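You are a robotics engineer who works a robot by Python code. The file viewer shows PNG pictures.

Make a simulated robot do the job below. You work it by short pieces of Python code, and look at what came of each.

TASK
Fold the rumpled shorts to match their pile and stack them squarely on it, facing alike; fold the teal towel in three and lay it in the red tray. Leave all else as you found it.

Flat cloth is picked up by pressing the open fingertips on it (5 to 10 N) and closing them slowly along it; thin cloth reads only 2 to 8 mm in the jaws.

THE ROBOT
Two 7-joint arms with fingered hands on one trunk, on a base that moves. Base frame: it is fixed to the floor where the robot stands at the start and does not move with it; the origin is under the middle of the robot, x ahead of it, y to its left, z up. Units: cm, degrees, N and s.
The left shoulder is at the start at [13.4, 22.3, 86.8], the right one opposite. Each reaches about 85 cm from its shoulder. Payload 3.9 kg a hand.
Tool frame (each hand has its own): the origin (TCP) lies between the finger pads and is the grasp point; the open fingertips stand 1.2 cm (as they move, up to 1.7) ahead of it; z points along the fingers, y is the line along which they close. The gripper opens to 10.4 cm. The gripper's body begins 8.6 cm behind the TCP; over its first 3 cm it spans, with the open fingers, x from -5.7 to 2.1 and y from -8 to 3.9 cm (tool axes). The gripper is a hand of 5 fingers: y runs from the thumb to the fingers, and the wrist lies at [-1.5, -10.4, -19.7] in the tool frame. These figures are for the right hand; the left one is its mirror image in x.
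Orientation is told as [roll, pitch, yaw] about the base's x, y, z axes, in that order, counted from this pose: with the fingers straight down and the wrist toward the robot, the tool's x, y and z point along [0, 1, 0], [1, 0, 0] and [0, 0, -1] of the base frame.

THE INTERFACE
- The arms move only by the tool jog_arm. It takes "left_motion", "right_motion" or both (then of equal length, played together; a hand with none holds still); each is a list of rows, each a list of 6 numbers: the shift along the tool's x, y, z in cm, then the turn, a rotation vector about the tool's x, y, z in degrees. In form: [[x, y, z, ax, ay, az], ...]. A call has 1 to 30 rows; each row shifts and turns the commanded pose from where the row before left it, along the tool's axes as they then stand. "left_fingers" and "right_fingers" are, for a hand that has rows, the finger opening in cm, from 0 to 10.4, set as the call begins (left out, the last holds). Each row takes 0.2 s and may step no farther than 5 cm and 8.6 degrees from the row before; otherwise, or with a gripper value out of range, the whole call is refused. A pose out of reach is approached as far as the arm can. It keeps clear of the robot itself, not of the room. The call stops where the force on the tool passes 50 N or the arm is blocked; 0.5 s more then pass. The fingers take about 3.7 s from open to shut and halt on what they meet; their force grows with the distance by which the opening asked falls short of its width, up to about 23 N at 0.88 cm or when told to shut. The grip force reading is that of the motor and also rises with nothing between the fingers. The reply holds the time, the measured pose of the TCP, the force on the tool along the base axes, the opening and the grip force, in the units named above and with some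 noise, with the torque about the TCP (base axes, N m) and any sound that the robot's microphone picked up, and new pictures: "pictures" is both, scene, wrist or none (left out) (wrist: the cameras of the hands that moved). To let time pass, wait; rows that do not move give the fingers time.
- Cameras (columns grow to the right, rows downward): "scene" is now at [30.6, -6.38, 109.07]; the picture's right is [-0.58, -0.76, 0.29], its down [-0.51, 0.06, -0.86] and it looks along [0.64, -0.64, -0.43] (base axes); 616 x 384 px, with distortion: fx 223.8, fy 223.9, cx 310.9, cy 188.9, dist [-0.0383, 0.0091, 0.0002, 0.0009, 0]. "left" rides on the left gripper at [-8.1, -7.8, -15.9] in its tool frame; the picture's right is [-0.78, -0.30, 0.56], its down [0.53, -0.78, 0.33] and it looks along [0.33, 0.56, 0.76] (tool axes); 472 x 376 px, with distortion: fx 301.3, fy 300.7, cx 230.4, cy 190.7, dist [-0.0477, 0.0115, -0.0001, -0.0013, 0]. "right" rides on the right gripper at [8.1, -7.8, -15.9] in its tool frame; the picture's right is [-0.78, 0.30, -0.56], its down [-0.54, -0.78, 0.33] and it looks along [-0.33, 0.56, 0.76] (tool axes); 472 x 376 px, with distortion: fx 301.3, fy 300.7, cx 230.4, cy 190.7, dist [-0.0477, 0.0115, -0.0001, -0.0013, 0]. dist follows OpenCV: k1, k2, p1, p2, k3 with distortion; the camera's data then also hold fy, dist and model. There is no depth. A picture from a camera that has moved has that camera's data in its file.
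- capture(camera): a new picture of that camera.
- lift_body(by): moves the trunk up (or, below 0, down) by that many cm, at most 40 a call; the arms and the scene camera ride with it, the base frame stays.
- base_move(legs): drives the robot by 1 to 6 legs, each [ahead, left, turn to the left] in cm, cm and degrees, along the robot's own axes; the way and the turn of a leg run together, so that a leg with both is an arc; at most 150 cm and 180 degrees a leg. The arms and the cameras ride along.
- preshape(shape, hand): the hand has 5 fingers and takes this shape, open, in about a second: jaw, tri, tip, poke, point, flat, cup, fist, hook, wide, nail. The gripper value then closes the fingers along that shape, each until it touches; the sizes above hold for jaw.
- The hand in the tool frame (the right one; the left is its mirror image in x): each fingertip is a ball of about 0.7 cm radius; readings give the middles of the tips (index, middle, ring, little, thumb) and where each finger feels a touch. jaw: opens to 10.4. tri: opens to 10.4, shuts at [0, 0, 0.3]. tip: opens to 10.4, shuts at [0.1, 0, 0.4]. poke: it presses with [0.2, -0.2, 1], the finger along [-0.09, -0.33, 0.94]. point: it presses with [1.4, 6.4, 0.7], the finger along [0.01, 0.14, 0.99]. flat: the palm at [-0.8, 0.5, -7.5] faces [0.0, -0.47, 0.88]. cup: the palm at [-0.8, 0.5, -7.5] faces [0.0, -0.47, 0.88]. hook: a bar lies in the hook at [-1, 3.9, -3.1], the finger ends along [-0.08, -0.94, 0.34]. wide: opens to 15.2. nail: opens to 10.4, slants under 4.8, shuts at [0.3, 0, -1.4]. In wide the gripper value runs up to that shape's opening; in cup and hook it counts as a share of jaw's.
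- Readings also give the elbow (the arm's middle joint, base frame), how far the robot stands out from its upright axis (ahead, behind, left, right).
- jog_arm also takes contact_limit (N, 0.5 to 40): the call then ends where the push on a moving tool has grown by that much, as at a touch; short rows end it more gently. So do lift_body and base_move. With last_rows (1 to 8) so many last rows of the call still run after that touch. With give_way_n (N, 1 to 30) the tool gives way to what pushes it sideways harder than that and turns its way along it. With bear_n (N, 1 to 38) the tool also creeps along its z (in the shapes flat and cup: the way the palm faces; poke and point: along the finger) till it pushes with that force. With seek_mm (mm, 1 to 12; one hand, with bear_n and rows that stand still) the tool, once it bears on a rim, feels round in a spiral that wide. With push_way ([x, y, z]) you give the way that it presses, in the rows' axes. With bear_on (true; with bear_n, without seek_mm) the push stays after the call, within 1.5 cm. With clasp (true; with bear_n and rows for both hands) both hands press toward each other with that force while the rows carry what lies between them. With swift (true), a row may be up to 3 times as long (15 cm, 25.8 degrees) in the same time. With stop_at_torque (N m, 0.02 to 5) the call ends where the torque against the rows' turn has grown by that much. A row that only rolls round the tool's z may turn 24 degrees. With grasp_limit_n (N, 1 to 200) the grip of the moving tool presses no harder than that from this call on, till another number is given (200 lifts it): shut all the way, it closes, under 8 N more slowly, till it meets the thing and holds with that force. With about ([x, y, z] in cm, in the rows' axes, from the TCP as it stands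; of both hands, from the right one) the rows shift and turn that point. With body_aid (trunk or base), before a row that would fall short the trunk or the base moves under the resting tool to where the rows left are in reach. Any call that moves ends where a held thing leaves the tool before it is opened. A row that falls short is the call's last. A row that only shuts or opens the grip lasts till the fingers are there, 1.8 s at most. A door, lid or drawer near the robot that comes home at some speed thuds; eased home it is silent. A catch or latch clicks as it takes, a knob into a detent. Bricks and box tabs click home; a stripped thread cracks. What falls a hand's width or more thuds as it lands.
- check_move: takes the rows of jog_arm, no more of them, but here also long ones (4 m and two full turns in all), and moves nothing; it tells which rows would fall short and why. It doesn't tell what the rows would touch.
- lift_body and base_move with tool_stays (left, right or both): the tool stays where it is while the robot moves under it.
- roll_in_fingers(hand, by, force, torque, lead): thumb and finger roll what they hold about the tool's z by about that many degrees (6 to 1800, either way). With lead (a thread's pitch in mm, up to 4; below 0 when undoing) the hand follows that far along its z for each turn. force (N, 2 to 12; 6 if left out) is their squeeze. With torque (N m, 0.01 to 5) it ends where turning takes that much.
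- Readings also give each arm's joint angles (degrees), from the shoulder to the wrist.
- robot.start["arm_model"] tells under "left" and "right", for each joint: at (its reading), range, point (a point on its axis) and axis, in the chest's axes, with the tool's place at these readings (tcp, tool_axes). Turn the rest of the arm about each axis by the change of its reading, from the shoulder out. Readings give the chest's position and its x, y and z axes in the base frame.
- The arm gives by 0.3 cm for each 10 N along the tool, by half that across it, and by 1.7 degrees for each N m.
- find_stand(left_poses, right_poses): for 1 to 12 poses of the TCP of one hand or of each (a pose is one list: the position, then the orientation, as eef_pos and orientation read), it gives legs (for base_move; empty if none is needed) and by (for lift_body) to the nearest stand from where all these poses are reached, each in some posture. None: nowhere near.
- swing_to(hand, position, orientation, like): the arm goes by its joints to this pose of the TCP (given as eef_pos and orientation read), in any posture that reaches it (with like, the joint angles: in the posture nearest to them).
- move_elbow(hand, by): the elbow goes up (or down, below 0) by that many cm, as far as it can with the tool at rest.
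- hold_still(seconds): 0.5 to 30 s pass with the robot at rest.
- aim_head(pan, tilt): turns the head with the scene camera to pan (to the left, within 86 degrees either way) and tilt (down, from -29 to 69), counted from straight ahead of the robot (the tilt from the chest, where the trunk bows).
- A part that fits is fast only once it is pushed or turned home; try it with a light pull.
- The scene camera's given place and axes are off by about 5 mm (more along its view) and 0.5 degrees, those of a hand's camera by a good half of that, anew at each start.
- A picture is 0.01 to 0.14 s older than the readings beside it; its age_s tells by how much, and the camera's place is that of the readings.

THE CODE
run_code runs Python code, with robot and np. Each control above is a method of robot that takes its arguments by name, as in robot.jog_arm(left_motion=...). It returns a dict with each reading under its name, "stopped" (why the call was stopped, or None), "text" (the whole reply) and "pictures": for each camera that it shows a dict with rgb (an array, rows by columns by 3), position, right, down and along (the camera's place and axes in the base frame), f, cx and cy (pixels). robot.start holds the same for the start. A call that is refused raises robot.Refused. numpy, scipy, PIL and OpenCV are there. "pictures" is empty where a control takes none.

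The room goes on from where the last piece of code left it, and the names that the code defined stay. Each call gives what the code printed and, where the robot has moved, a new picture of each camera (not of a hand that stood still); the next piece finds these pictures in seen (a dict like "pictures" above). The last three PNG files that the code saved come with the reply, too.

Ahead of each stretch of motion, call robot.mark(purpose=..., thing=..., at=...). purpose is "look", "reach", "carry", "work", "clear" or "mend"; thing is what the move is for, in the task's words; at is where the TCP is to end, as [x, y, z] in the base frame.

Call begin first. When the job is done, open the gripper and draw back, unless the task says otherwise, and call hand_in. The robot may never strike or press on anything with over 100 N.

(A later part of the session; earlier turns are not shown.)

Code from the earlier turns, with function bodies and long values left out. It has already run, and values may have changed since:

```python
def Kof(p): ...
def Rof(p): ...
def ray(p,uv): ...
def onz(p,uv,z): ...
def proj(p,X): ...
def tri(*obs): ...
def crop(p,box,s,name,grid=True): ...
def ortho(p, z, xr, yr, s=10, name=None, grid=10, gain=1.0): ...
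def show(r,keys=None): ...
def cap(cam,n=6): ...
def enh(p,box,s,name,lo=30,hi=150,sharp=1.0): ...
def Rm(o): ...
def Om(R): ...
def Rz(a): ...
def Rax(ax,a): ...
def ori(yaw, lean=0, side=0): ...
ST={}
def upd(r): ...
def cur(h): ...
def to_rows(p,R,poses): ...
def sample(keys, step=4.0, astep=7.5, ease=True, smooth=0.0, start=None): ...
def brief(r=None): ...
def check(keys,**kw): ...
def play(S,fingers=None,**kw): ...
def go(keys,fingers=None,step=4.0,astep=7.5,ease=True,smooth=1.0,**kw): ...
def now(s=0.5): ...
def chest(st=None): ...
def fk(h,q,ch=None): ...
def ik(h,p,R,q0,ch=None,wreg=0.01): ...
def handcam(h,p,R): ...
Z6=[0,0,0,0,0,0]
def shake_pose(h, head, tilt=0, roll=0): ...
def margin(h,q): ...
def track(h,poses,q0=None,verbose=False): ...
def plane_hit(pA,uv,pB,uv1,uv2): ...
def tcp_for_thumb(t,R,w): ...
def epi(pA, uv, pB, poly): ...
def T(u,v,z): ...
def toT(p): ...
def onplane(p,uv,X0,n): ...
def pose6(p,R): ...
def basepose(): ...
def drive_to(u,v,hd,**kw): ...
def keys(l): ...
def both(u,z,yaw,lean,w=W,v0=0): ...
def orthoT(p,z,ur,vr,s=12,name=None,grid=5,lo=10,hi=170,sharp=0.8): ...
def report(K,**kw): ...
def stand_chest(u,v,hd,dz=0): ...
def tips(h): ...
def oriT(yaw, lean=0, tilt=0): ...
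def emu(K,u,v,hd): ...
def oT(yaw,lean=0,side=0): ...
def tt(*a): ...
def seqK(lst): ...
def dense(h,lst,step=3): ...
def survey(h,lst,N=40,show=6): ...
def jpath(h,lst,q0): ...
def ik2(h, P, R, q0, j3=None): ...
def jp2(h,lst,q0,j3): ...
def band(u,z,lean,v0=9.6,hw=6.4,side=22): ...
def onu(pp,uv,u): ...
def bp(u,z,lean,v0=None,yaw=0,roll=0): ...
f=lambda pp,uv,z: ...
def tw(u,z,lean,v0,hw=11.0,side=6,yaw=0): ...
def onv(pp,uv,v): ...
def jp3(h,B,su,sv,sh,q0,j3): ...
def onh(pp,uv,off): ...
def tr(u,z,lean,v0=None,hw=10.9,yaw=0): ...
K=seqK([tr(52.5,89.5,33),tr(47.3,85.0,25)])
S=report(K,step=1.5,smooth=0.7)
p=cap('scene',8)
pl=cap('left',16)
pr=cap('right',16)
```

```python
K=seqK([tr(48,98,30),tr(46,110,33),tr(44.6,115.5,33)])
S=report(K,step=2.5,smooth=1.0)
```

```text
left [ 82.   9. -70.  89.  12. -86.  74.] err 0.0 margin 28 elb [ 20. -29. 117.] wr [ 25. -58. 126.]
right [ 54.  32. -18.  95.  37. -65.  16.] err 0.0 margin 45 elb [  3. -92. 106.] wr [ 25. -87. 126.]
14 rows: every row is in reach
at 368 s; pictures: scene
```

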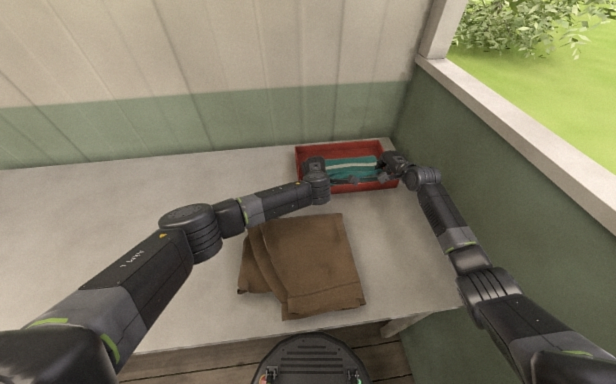

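```python
robot.mark(purpose='mend',thing='teal towel',at=list(T(44.6,-83.1,115.5)))
r=play(S); brief()
for h in ['left','right']: print(np.round(toT(cur(h)[0]),1), np.round(toT(np.array(ST[h+'_elbow'])),1))
p=cap('scene',8); enh(p,(280,70,430,210),6,'a.png',lo=10,hi=130)
```

```text
t 371.4 stopped None
  left [104.82, -148.87, 115.54] [-6.0, -32.9, 5.1] F [-0.3, -1.6, -0.3] w 0.0 g 23.5 J [82.3, 9.7, -70.4, 89.5, 13.2, -86.1, 74.9] elb [77.5, -119.0, 117.4]
  right [106.82, -170.69, 115.57] [6.2, -33.1, 5.0] F [-0.5, 1.4, -0.4] w 0.0 g 22.9 J [52.3, 28.4, -14.0, 95.6, 34.3, -67.7, 13.0] elb [67.0, -182.1, 105.0]
[ 44.6 -61.2 115.5] [ 20.1 -29.  117.4]
[ 44.6 -83.1 115.6] [  3.9 -90.8 105. ]
at 375 s; pictures: scene, right, left, a.png
```

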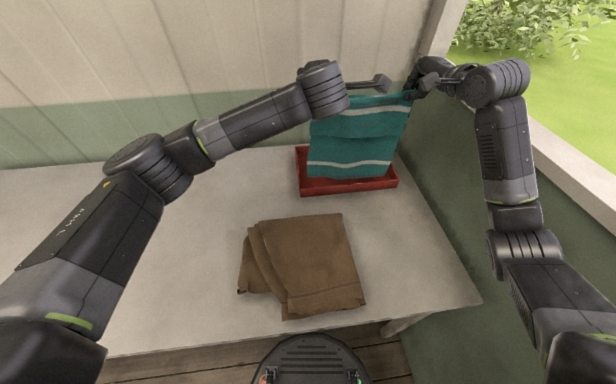

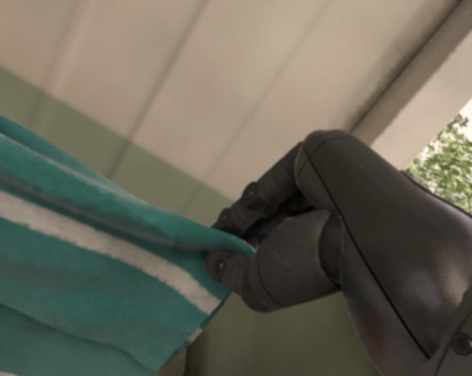

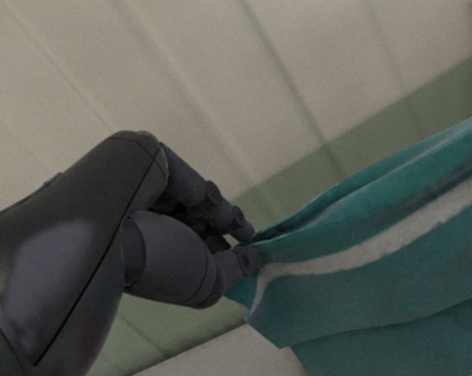

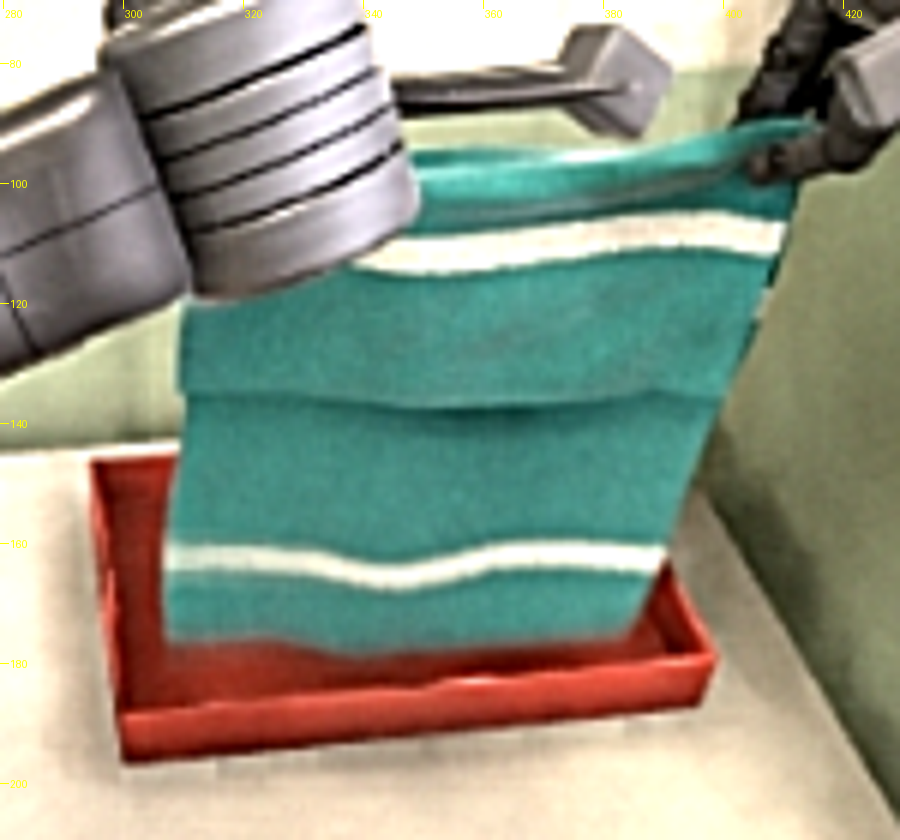

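```python
p=cap('scene',8); enh(p,(290,140,410,205),9,'a.png',lo=10,hi=130)
print(ST['clock'])
```

```text
371.4
at 375 s; pictures: a.png
```

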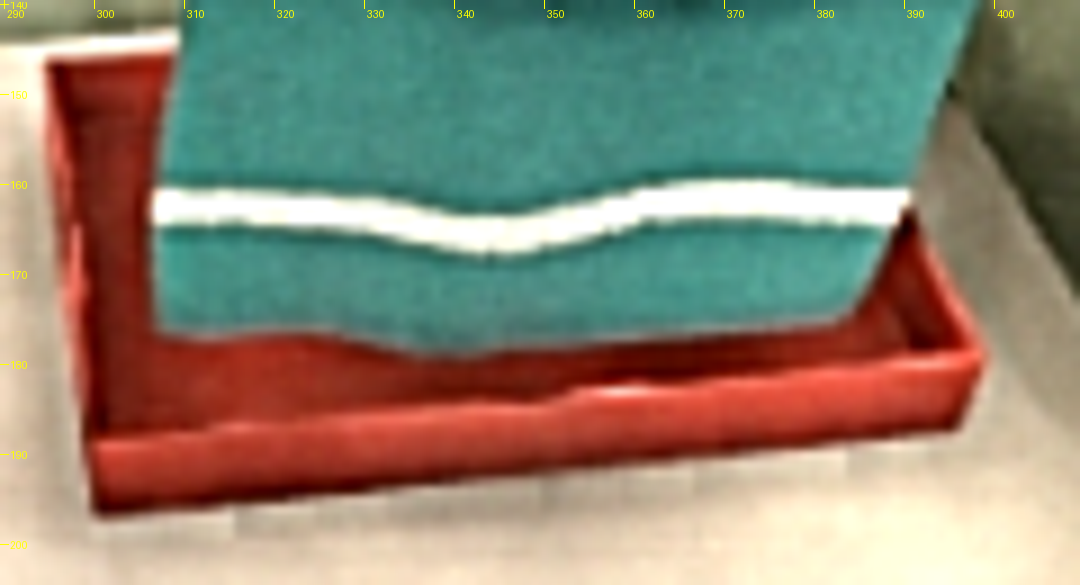

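```python
for z in (90,91,92,93): print('stripe',z,[f(p,uv,z) for uv in [(306.5,162.3),(344,165.5),(390.3,162.3)]])
for z in (83,84,85,86): print('end',z,[f(p,uv,z) for uv in [(307,176.5),(324,176.3),(338,179),(384,174.5)]])
```

```text
stripe 90 [[48.6, -57.3, 90.0], [45.4, -69.7, 90.0], [45.0, -86.0, 90.0]]
stripe 91 [[47.5, -57.2, 91.0], [44.3, -69.4, 91.0], [43.9, -85.3, 91.0]]
stripe 92 [[46.4, -57.1, 92.0], [43.3, -69.0, 92.0], [42.9, -84.7, 92.0]]
stripe 93 [[45.3, -57.0, 93.0], [42.3, -68.7, 93.0], [41.9, -84.0, 93.0]]
end 83 [[48.6, -57.4, 83.0], [47.9, -63.6, 83.0], [45.9, -68.4, 83.0], [46.0, -85.9, 83.0]]
end 84 [[47.6, -57.3, 84.0], [46.9, -63.4, 84.0], [45.0, -68.1, 84.0], [45.1, -85.3, 84.0]]
end 85 [[46.6, -57.2, 85.0], [46.0, -63.2, 85.0], [44.0, -67.8, 85.0], [44.1, -84.7, 85.0]]
end 86 [[45.7, -57.1, 86.0], [45.0, -63.0, 86.0], [43.1, -67.6, 86.0], [43.2, -84.1, 86.0]]
at 375 s; pictures: none, as the robot has not moved
```

```python
K=seqK([tr(42.7,112.5,33,yaw=3)])
S=report(K,step=1.0)
robot.mark(purpose='work',thing='teal towel',at=list(T(60.5,-83.1,98.4)))
r=play(S); brief()
K=seqK([tr(48.8,110.6,36,yaw=1.5),tr(54,105.3,42)])
S=sample(K,step=1.6,smooth=1.0)
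print([np.round(toT(s[0]),1)[[0,2]].tolist() for s in S['right']])
r=play(S); brief()
for h in ['left','right']: print(np.round(toT(cur(h)[0]),1), np.round(toT(np.array(ST[h+'_elbow'])),1))
p=cap('scene',8); enh(p,(290,140,410,205),9,'a.png',lo=10,hi=130)
```

```text
left [ 82.   9. -76.  93.  11. -91.  82.] err 0.0 margin 24 elb [ 20. -29. 117.] wr [ 23. -59. 123.]
right [ 48.  33. -16.  97.  40. -62.  12.] err 0.0 margin 47 elb [  1. -93. 104.] wr [ 24. -88. 123.]
6 rows: every row is in reach
t 376.7 stopped None
  left [102.41, -149.19, 112.45] [-6.2, -32.9, 8.6] F [-0.1, -1.1, -0.5] w 0.0 g 23.0 J [79.3, 8.8, -73.4, 93.5, 9.0, -92.1, 80.3] elb [77.2, -119.5, 115.7]
  right [105.52, -170.79, 112.47] [6.0, -32.8, 8.1] F [-0.4, 0.6, -0.4] w 0.0 g 23.6 J [46.7, 30.3, -12.7, 97.8, 38.2, -64.4, 10.0] elb [64.8, -183.0, 103.2]
[[43.8, 112.3], [45.0, 111.9], [46.3, 111.5], [47.6, 111.1], [48.9, 110.5], [50.0, 109.6], [51.0, 108.6], [51.9, 107.5], [52.9, 106.5], [53.7, 105.7], [54.0, 105.3]]
t 379.7 stopped None
  left [114.31, -148.13, 105.33] [-6.0, -42.2, 5.3] F [-0.3, -1.0, -0.2] w 0.0 g 22.9 J [74.2, 6.3, -78.8, 67.2, -5.9, -62.2, 86.8] elb [76.6, -120.9, 112.6]
  right [116.27, -169.81, 105.32] [5.6, -42.1, 5.5] F [-0.2, 0.3, 0.0] w 0.0 g 22.8 J [48.7, 20.3, -16.7, 71.4, 33.4, -34.8, -0.3] elb [67.4, -177.7, 102.2]
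[ 54.1 -61.3 105.3] [ 19.  -30.8 112.6]
[ 54.  -83.1 105.3] [  4.7 -86.5 102.2]
at 380 s; pictures: scene, right, left, a.png
```

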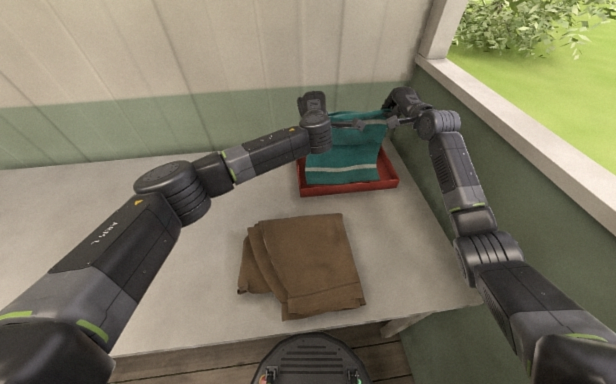

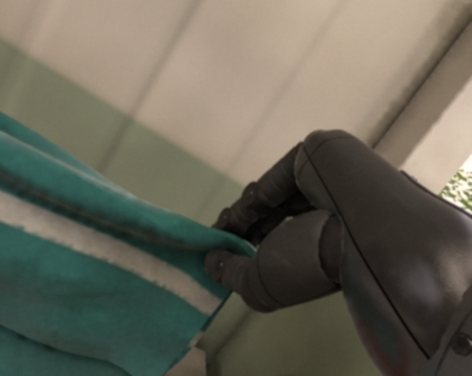

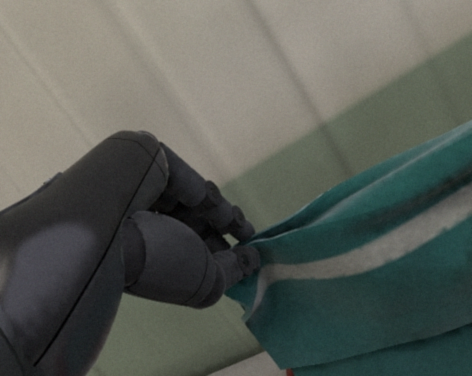

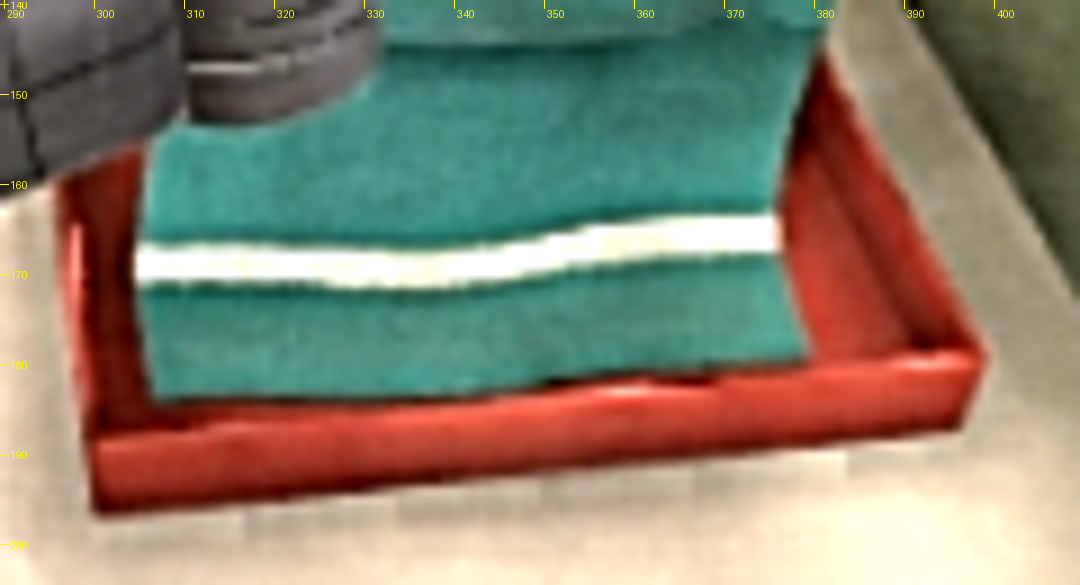

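```python
print('end',[f(p,uv,80.9) for uv in [(306.5,184),(335,183.5),(360,180.3),(379.5,179)]])
for z in (82,83,84): print('stripe',z,[f(p,uv,z) for uv in [(304.5,168.7),(335,169.7),(376,165.3)]])
K=seqK([tr(61,98.2,48),tr(60.8,95.2,48),tr(54.5,90.0,35),tr(49,85.2,26)])
S=report(K,step=1.5,smooth=0.7)
```

```text
end [[46.8, -56.9, 80.9], [45.7, -67.4, 80.9], [46.1, -77.0, 80.9], [45.8, -84.6, 80.9]]
stripe 82 [[53.8, -57.0, 82.0], [51.8, -68.5, 82.0], [52.2, -85.0, 82.0]]
stripe 83 [[52.8, -56.9, 83.0], [50.8, -68.2, 83.0], [51.2, -84.4, 83.0]]
stripe 84 [[51.7, -56.8, 84.0], [49.8, -68.0, 84.0], [50.2, -83.9, 84.0]]
left [ 56.   2. -74.  57.  -9. -55.  86.] err 0.0 margin 11 elb [ 15. -33. 103.] wr [ 31. -58.  98.]
right [ 37.  16. -13.  62.  36. -34. -11.] err 0.0 margin 23 elb [  1. -84.  97.] wr [ 31. -87.  98.]
21 rows: every row is in reach
at 380 s; pictures: scene
```

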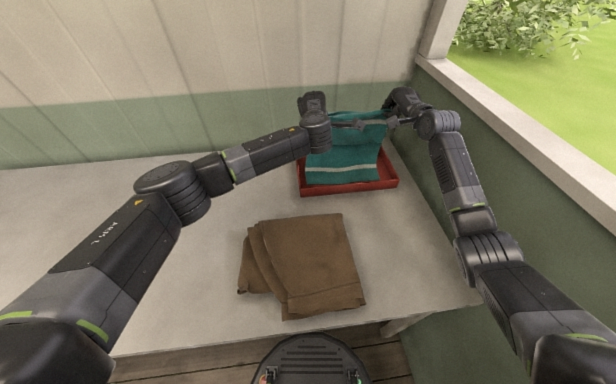

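```python
robot.mark(purpose='work',thing='teal towel',at=list(T(49,-83.1,85.2)))
r=play(S); brief()
for h in ['left','right']: print(np.round(toT(cur(h)[0]),1), np.round(toT(np.array(ST[h+'_elbow'])),1))
p=cap('scene',8); enh(p,(280,120,420,220),7,'a.png',lo=10,hi=130)
pl=cap('left',6); pr=cap('right',6)
enh(pr,(0,60,330,376),3,'b.png',lo=10,hi=130); enh(pl,(142,60,472,376),3,'c.png',lo=10,hi=130)
```

```text
t 385.2 stopped None
  left [109.21, -148.51, 85.24] [-5.9, -25.9, 5.5] F [0.2, -1.1, 0.0] w 0.0 g 22.9 J [59.4, 2.8, -80.2, 57.4, -5.3, -55.9, 90.3] elb [73.2, -122.8, 104.8]
  right [111.2, -170.2, 85.15] [6.1, -25.9, 5.2] F [-0.1, 0.6, 0.1] w 0.0 g 22.5 J [38.8, 22.6, -25.4, 62.8, 37.0, -29.4, 1.2] elb [63.4, -178.6, 98.6]
[ 49.  -61.2  85.2] [ 15.5 -32.3 104.8]
[ 49.  -83.   85.2] [  0.6 -87.   98.6]
at 385 s; pictures: scene, right, left, a.png, b.png, c.png
```

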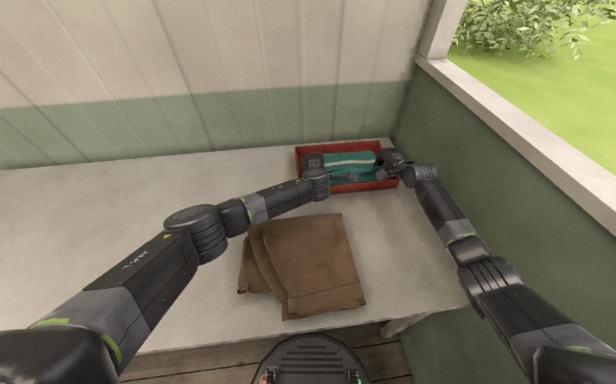

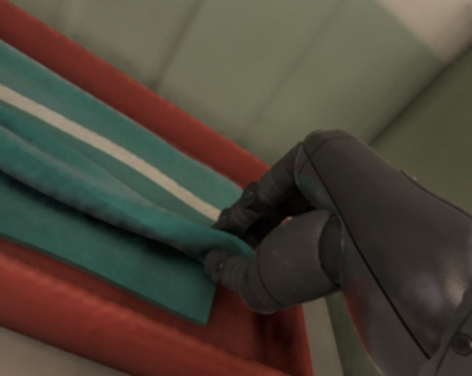

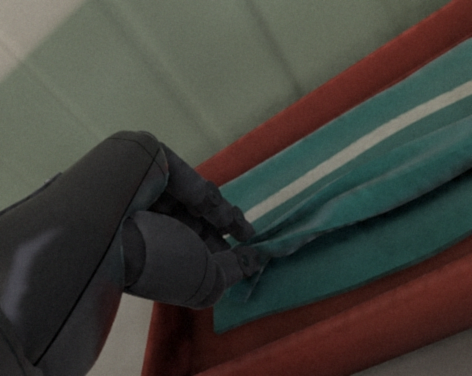

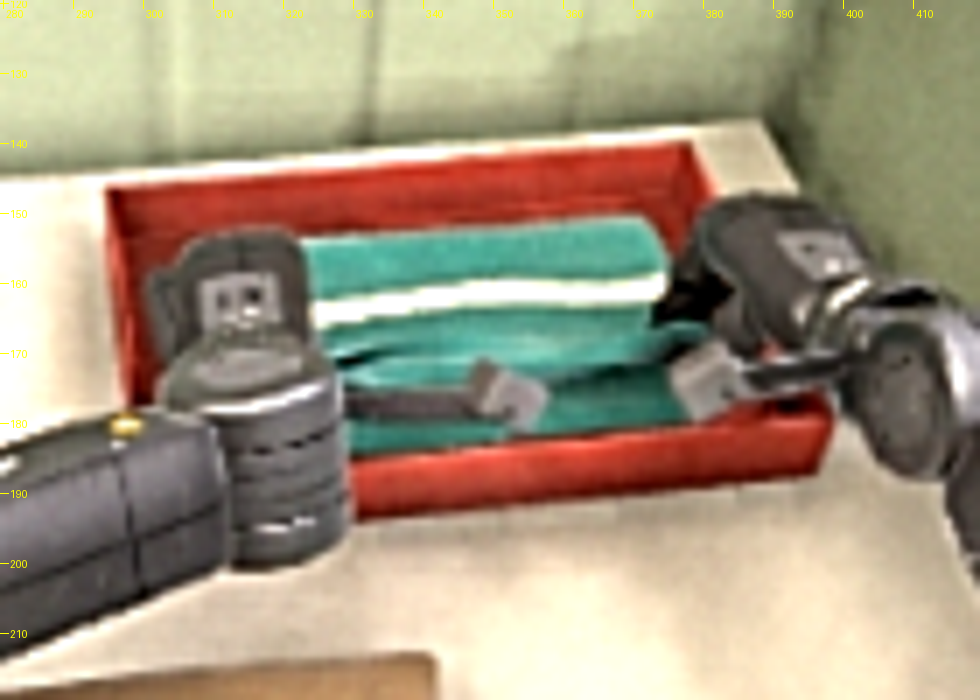

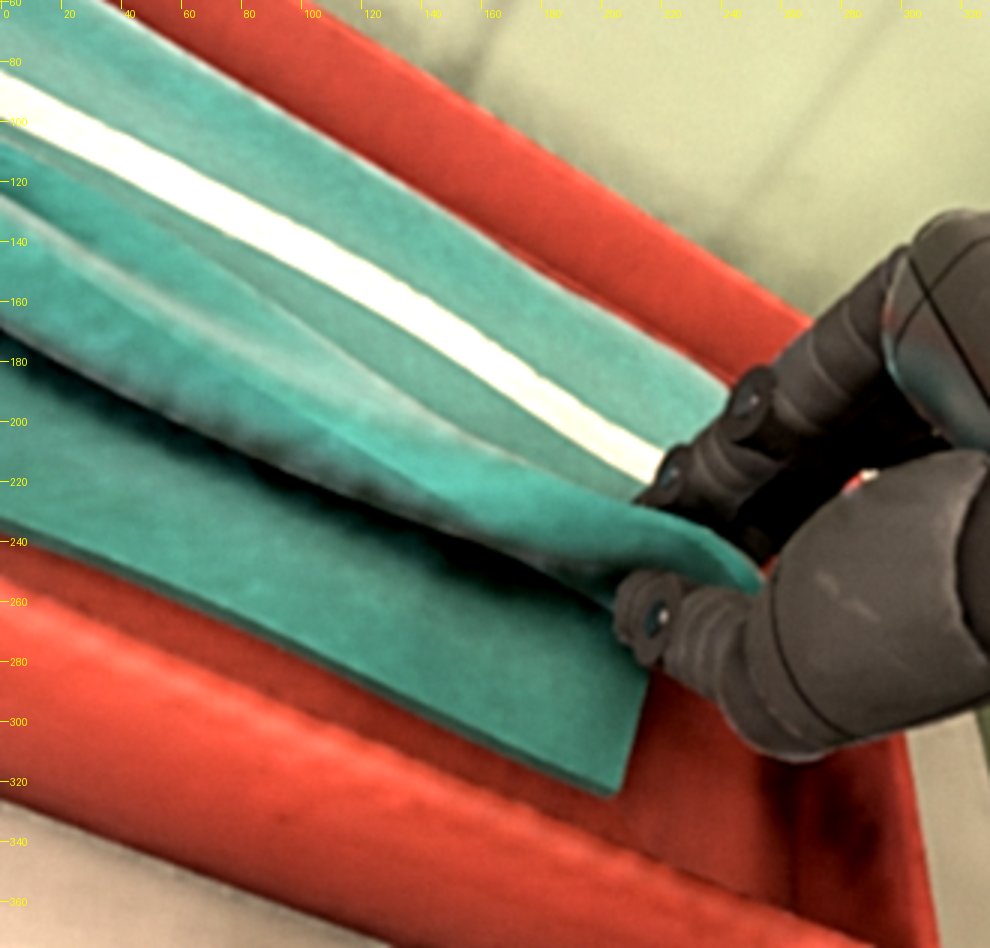

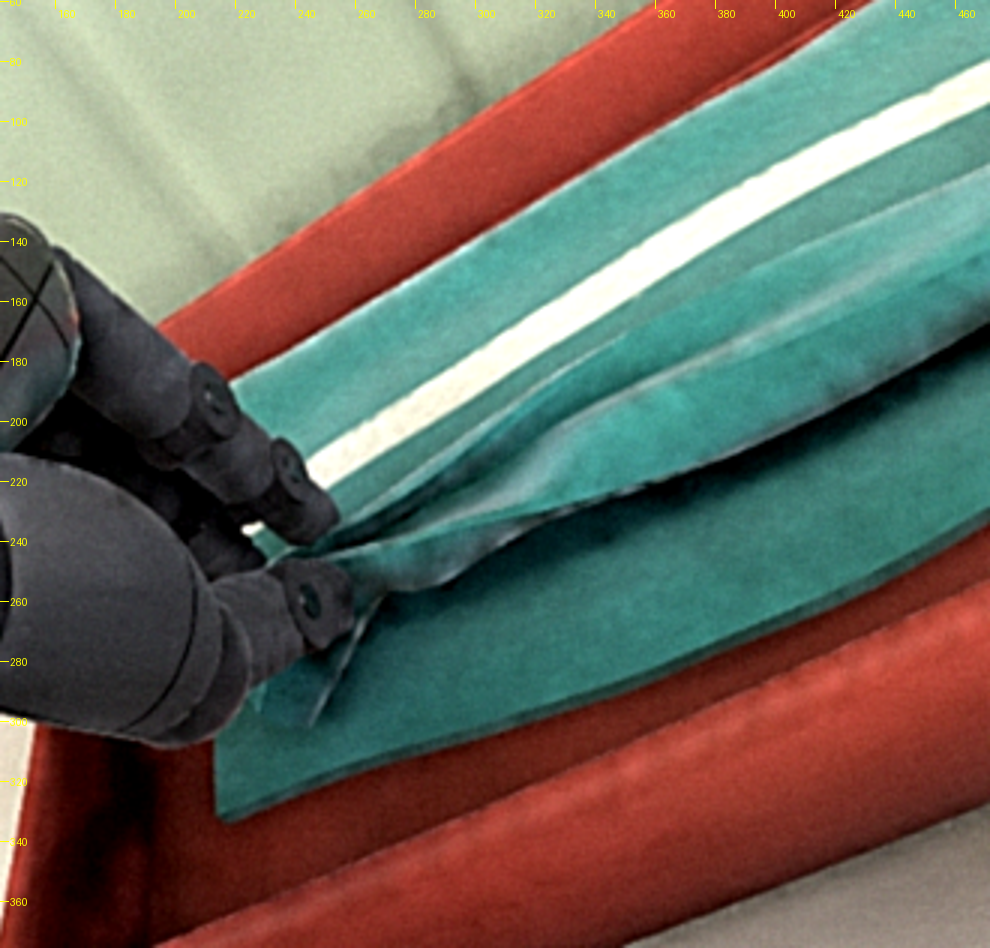

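```python
K=seqK([tr(48.2,83.8,26)])
S=sample(K,step=0.6)
robot.mark(purpose='carry',thing='teal towel',at=list(T(48.2,-83.1,83.8)))
r=play(S); brief()
robot.mark(purpose='clear',thing='teal towel',at=list(T(42,-83,95)))
r=upd(robot.jog_arm(left_motion=[Z6]*5,right_motion=[Z6]*5,left_fingers=3.2,right_fingers=3.2)); brief()
pl=cap('left',3); pr=cap('right',3)
enh(pr,(0,60,330,376),2,'b.png',lo=10,hi=130); enh(pl,(142,60,472,376),2,'c.png',lo=10,hi=130)
```

```text
t 386.6 stopped None
  left [108.42, -148.66, 83.83] [-5.8, -25.9, 4.9] F [0.5, -0.8, 1.6] w 0.0 g 23.0 J [58.5, 2.9, -82.0, 57.5, -6.5, -55.4, 92.4] elb [72.9, -122.8, 104.3]
  right [110.46, -170.34, 83.76] [6.2, -25.9, 5.7] F [-0.1, 0.6, 0.3] w 0.0 g 23.4 J [37.4, 23.3, -26.1, 62.5, 39.0, -27.5, -0.4] elb [62.7, -178.9, 98.3]
t 388.7 stopped None
  left [108.4, -148.64, 83.77] [-5.8, -25.8, 4.9] F [-0.3, -0.1, 0.2] w 2.72 g 1.2 J [58.5, 2.9, -82.0, 57.4, -6.5, -55.4, 92.4] elb [72.9, -122.8, 104.3]
  right [110.48, -170.37, 83.8] [6.2, -25.9, 5.7] F [-0.4, -0.3, -0.1] w 3.23 g 0.0 J [37.5, 23.3, -26.1, 62.5, 39.0, -27.6, -0.4] elb [62.8, -178.9, 98.3]
at 389 s; pictures: scene, right, left, b.png, c.png
```

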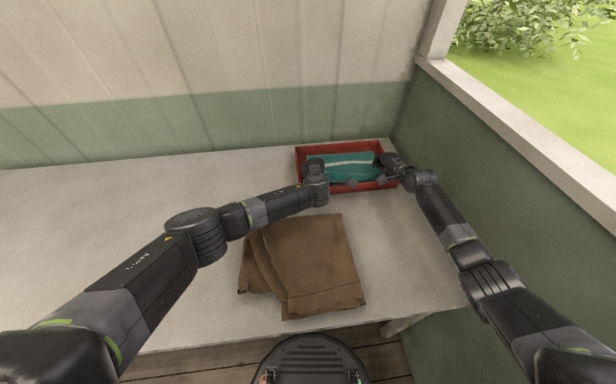

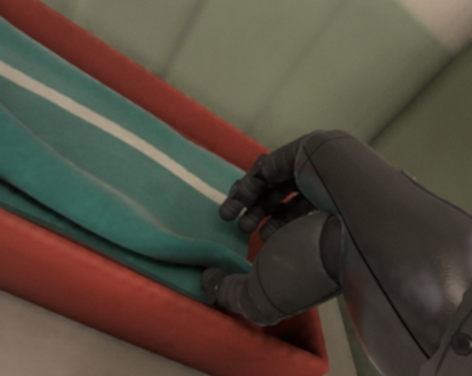

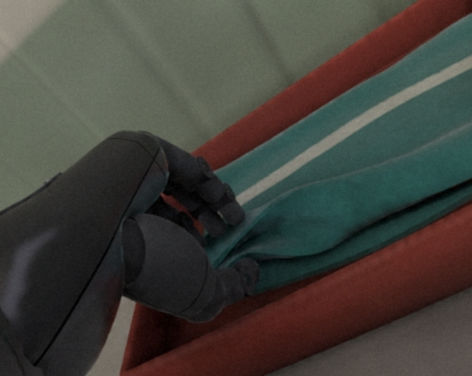

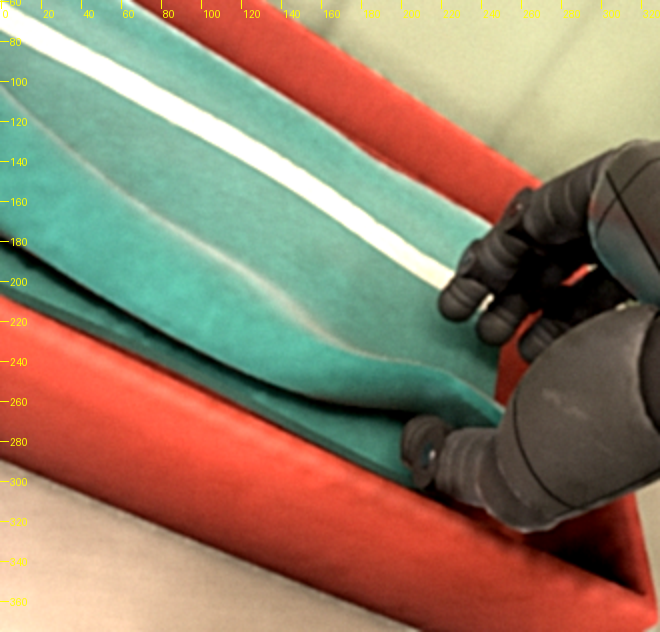

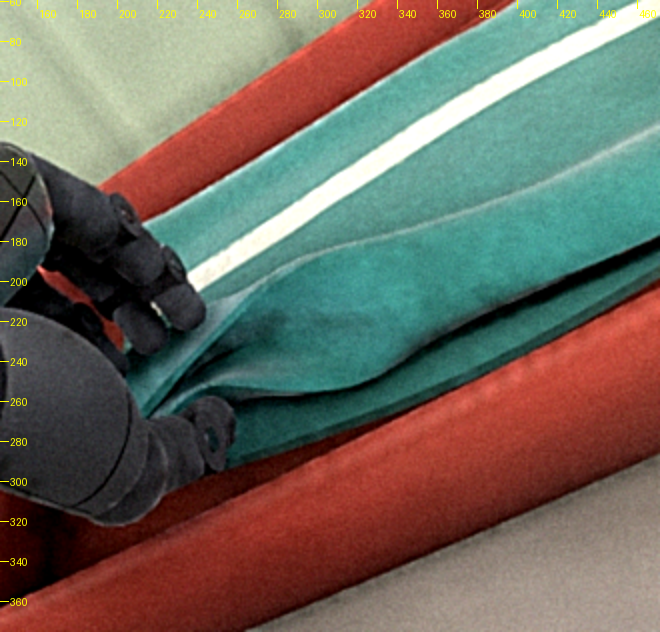

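```python
K=seqK([tr(46.5,85.7,25),tr(44,93,22,v0=-70.5)])
S=report(K,step=1.8,smooth=0.7)
r=play(S); brief()
for h in ['left','right']: print(np.round(toT(cur(h)[0]),1), np.round(toT(np.array(ST[h+'_elbow'])),1))
p=cap('scene',8); enh(p,(280,120,420,220),7,'a.png',lo=10,hi=130)
pl=cap('left',6); pr=cap('right',6)
enh(pr,(0,60,330,376),3,'b.png',lo=10,hi=130); enh(pl,(142,60,472,376),3,'c.png',lo=10,hi=130)
```

```text
left [ 61.  11. -74.  82.   4. -73.  80.] err 0.0 margin 26 elb [ 16. -28. 106.] wr [ 27. -56. 107.]
right [ 36.  28. -23.  86.  31. -50.  14.] err 0.0 margin 47 elb [ -2. -90.  99.] wr [ 27. -85. 107.]
8 rows: every row is in reach
t 390.8 stopped None
  left [104.09, -147.3, 93.0] [-6.3, -22.4, 5.5] F [-0.1, 0.0, 0.1] w 3.42 g 0.0 J [62.8, 11.9, -77.2, 82.7, 4.7, -72.9, 83.6] elb [74.0, -117.6, 106.8]
  right [106.08, -169.0, 92.98] [5.8, -22.2, 5.1] F [-0.2, -0.3, -0.3] w 3.23 g 0.1 J [34.9, 26.8, -20.9, 86.8, 29.4, -51.2, 13.2] elb [61.2, -180.9, 98.2]
[ 44.  -59.6  93. ] [ 16.7 -27.2 106.8]
[ 44.  -81.4  93. ] [ -1.8 -89.1  98.2]
at 391 s; pictures: scene, right, left, a.png, b.png, c.png
```

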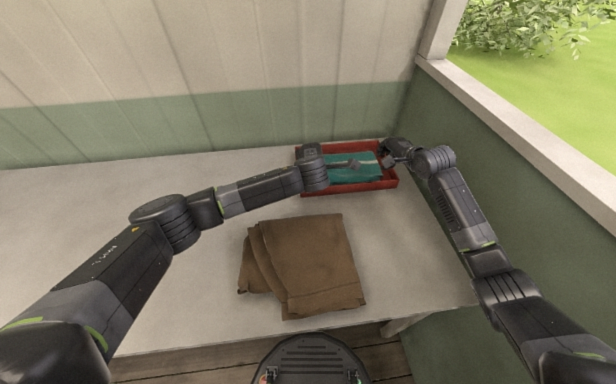

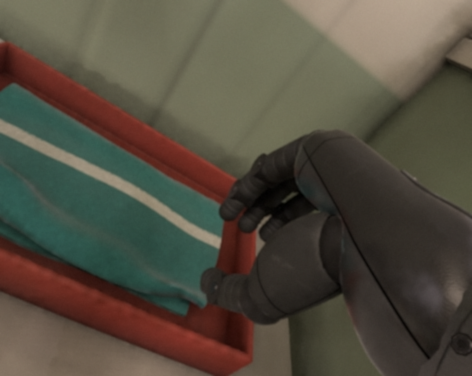

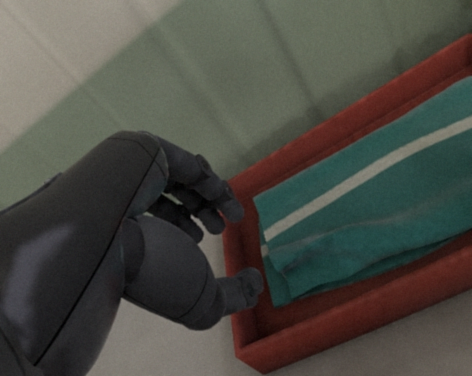

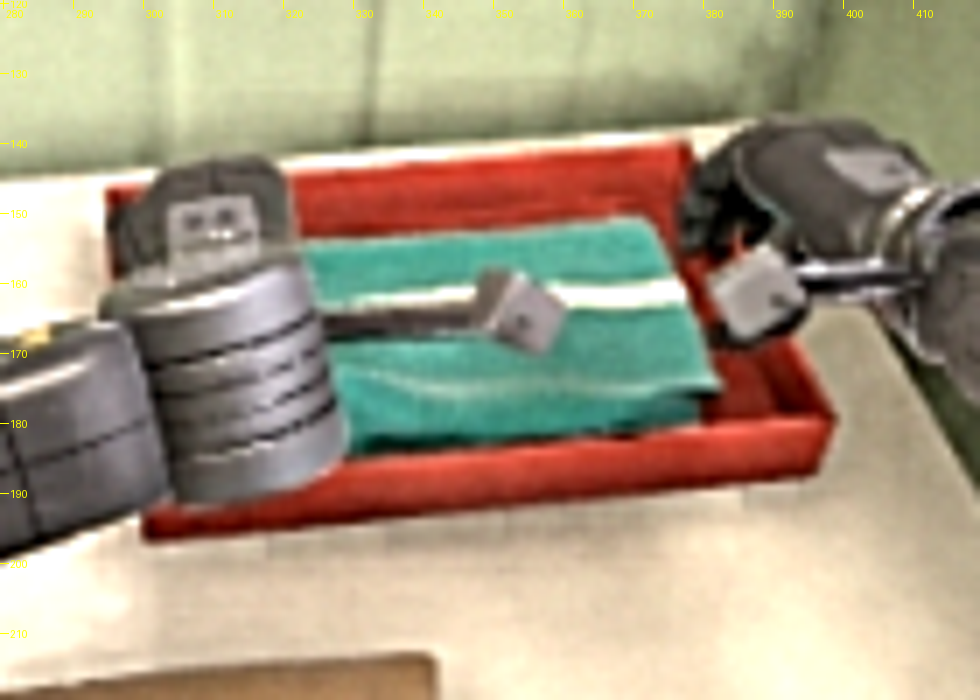

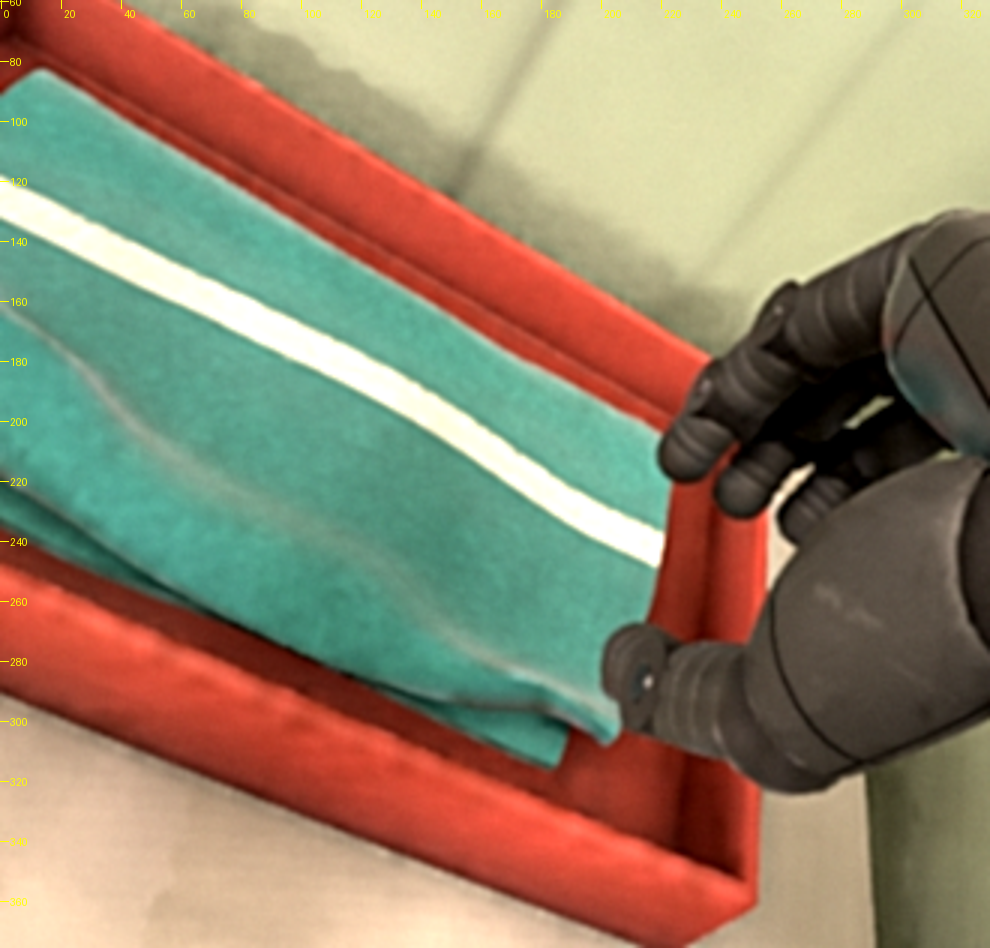

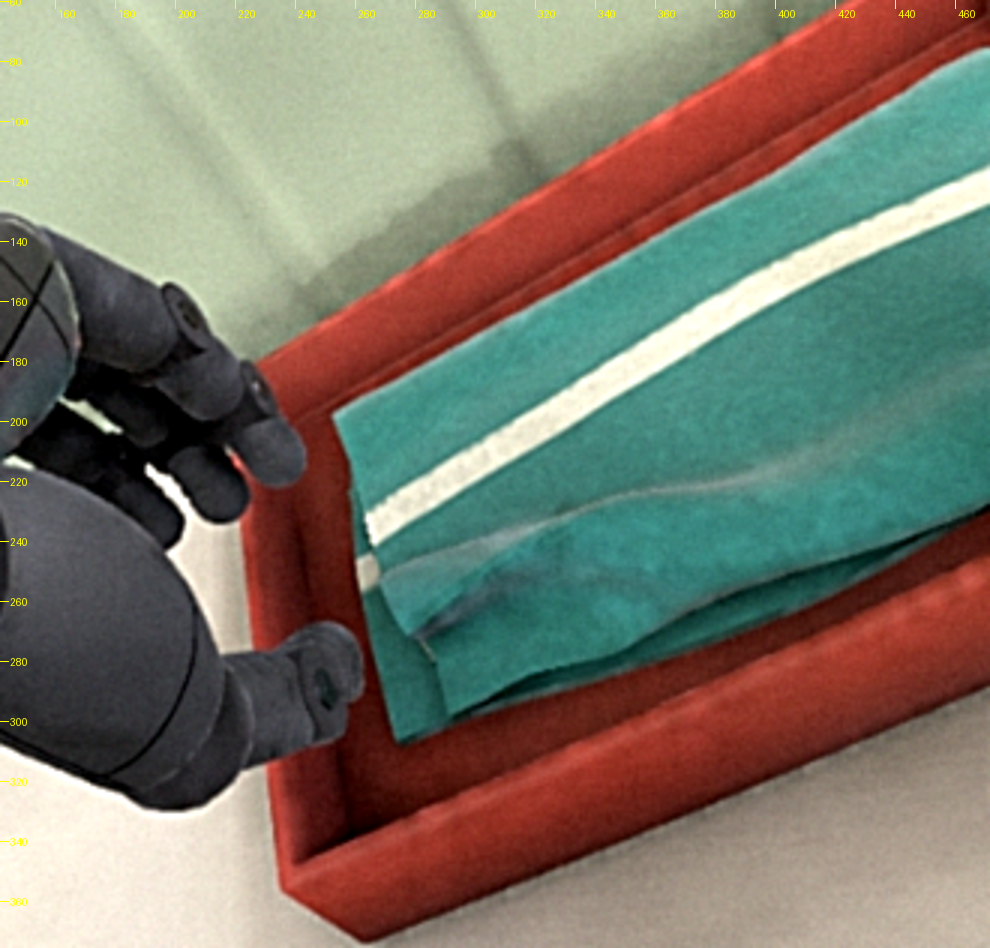

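```python
print('far-left top',tt((pl,(253,197)),(pr,(14,82))))
print('far-right top',tt((p,(371,150.5)),(pl,(470,75))))
print('near-right top',tt((p,(382.5,175.5)),(pr,(205,304))))
print('bottom corners',f(pl,(274,307),80.8),f(pr,(185,315),80.8))
for z in (82,83,84): print(z,'ruck',f(pl,(268,251),z),f(pl,(280,272),z),f(pl,(291,298),z),f(pl,(340,228),z), np.round(proj(pr,np.ravel(onz(pl,(345,226),z)))))
orthoT(pl,82,(38,68),(-92,-50),20,'a.png'); orthoT(pr,82,(38,68),(-92,-50),20,'b.png')
```

```text
far-left top (array([ 59. , -58.8,  84.9]), ([1.3, 1.5],))
far-right top (array([ 58.5, -84.3,  84.6]), ([0.4, 1.7],))
near-right top (array([ 49.8, -87.5,  78.6]), ([0.7, 2.4],))
bottom corners [47.0, -56.7, 80.8] [46.3, -84.4, 80.8]
82 ruck [52.7, -58.0, 82.0] [49.5, -58.6, 82.0] [46.3, -59.0, 82.0] [51.1, -65.7, 82.0] [[ 29. 182.]]
83 ruck [51.8, -58.3, 83.0] [48.7, -59.0, 83.0] [45.7, -59.3, 83.0] [50.2, -65.8, 83.0] [[ 25. 180.]]
84 ruck [50.8, -58.7, 84.0] [47.9, -59.3, 84.0] [45.0, -59.6, 84.0] [49.3, -65.8, 84.0] [[ 20. 178.]]
at 391 s; pictures: a.png, b.png
```

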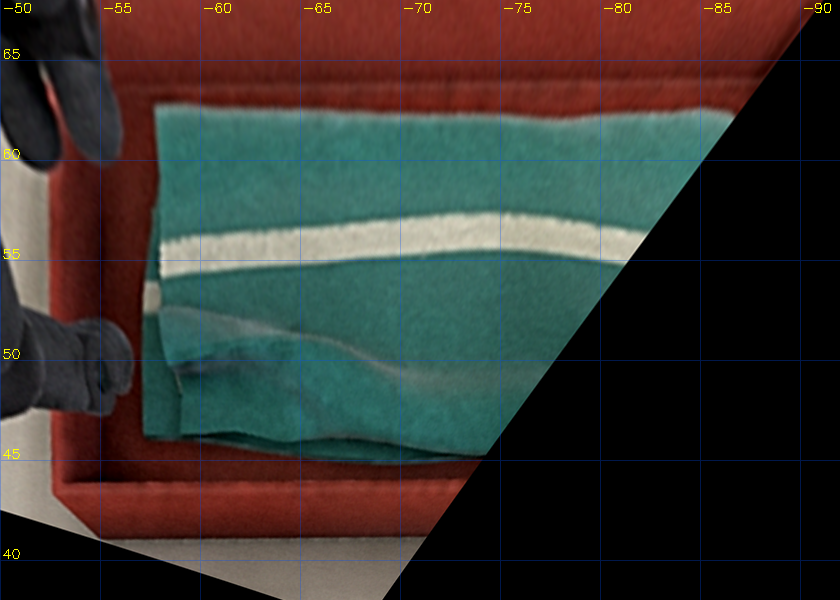

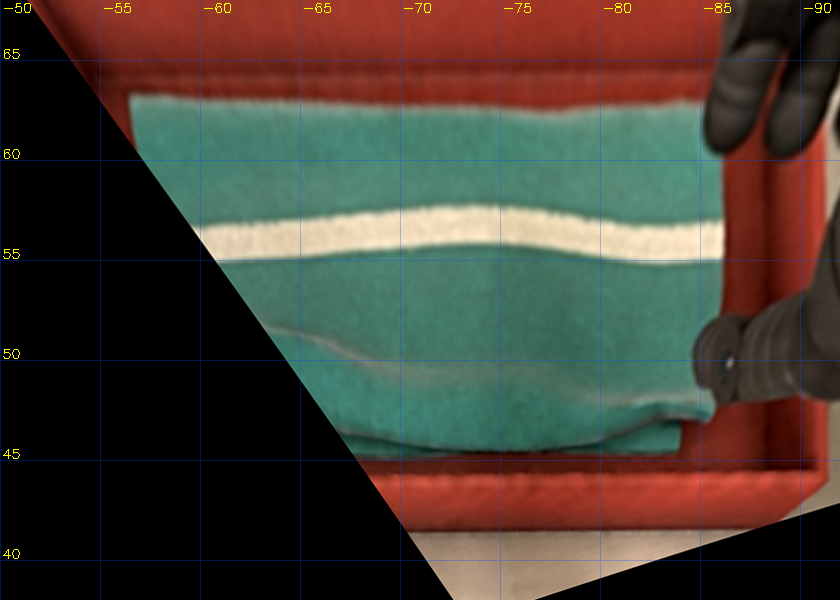

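```python
robot.mark(purpose='clear',thing='teal towel',at=list(T(0.5,-70,93)))
b0=toT(basepose()[0])
r=drive_to(-60,-39,basepose()[1]); brief()
p=cap('scene',10); enh(p,(220,80,440,230),5,'a.png',lo=10,hi=150)
pl=cap('left',6); pr=cap('right',6)
enh(pr,(0,0,330,376),2,'b.png',lo=10,hi=130); enh(pl,(142,0,472,376),2,'c.png',lo=10,hi=130)
```

```text
base [-60.38 -38.68] -2.1 None
t 394.2 stopped None
  left [59.55, -139.66, 92.95] [-6.2, -22.4, 5.5] F [-0.1, 0.0, 0.1] w 3.42 g 0.0 J [62.8, 11.9, -77.2, 82.6, 4.6, -72.8, 83.6] elb [29.5, -110.0, 106.8]
  right [61.49, -161.39, 92.99] [5.8, -22.2, 5.0] F [-0.3, -0.5, 0.0] w 3.23 g 0.1 J [34.9, 26.9, -20.9, 86.8, 29.4, -51.2, 13.2] elb [16.6, -173.2, 98.2]
at 394 s; pictures: scene, right, left, a.png, b.png, c.png
```

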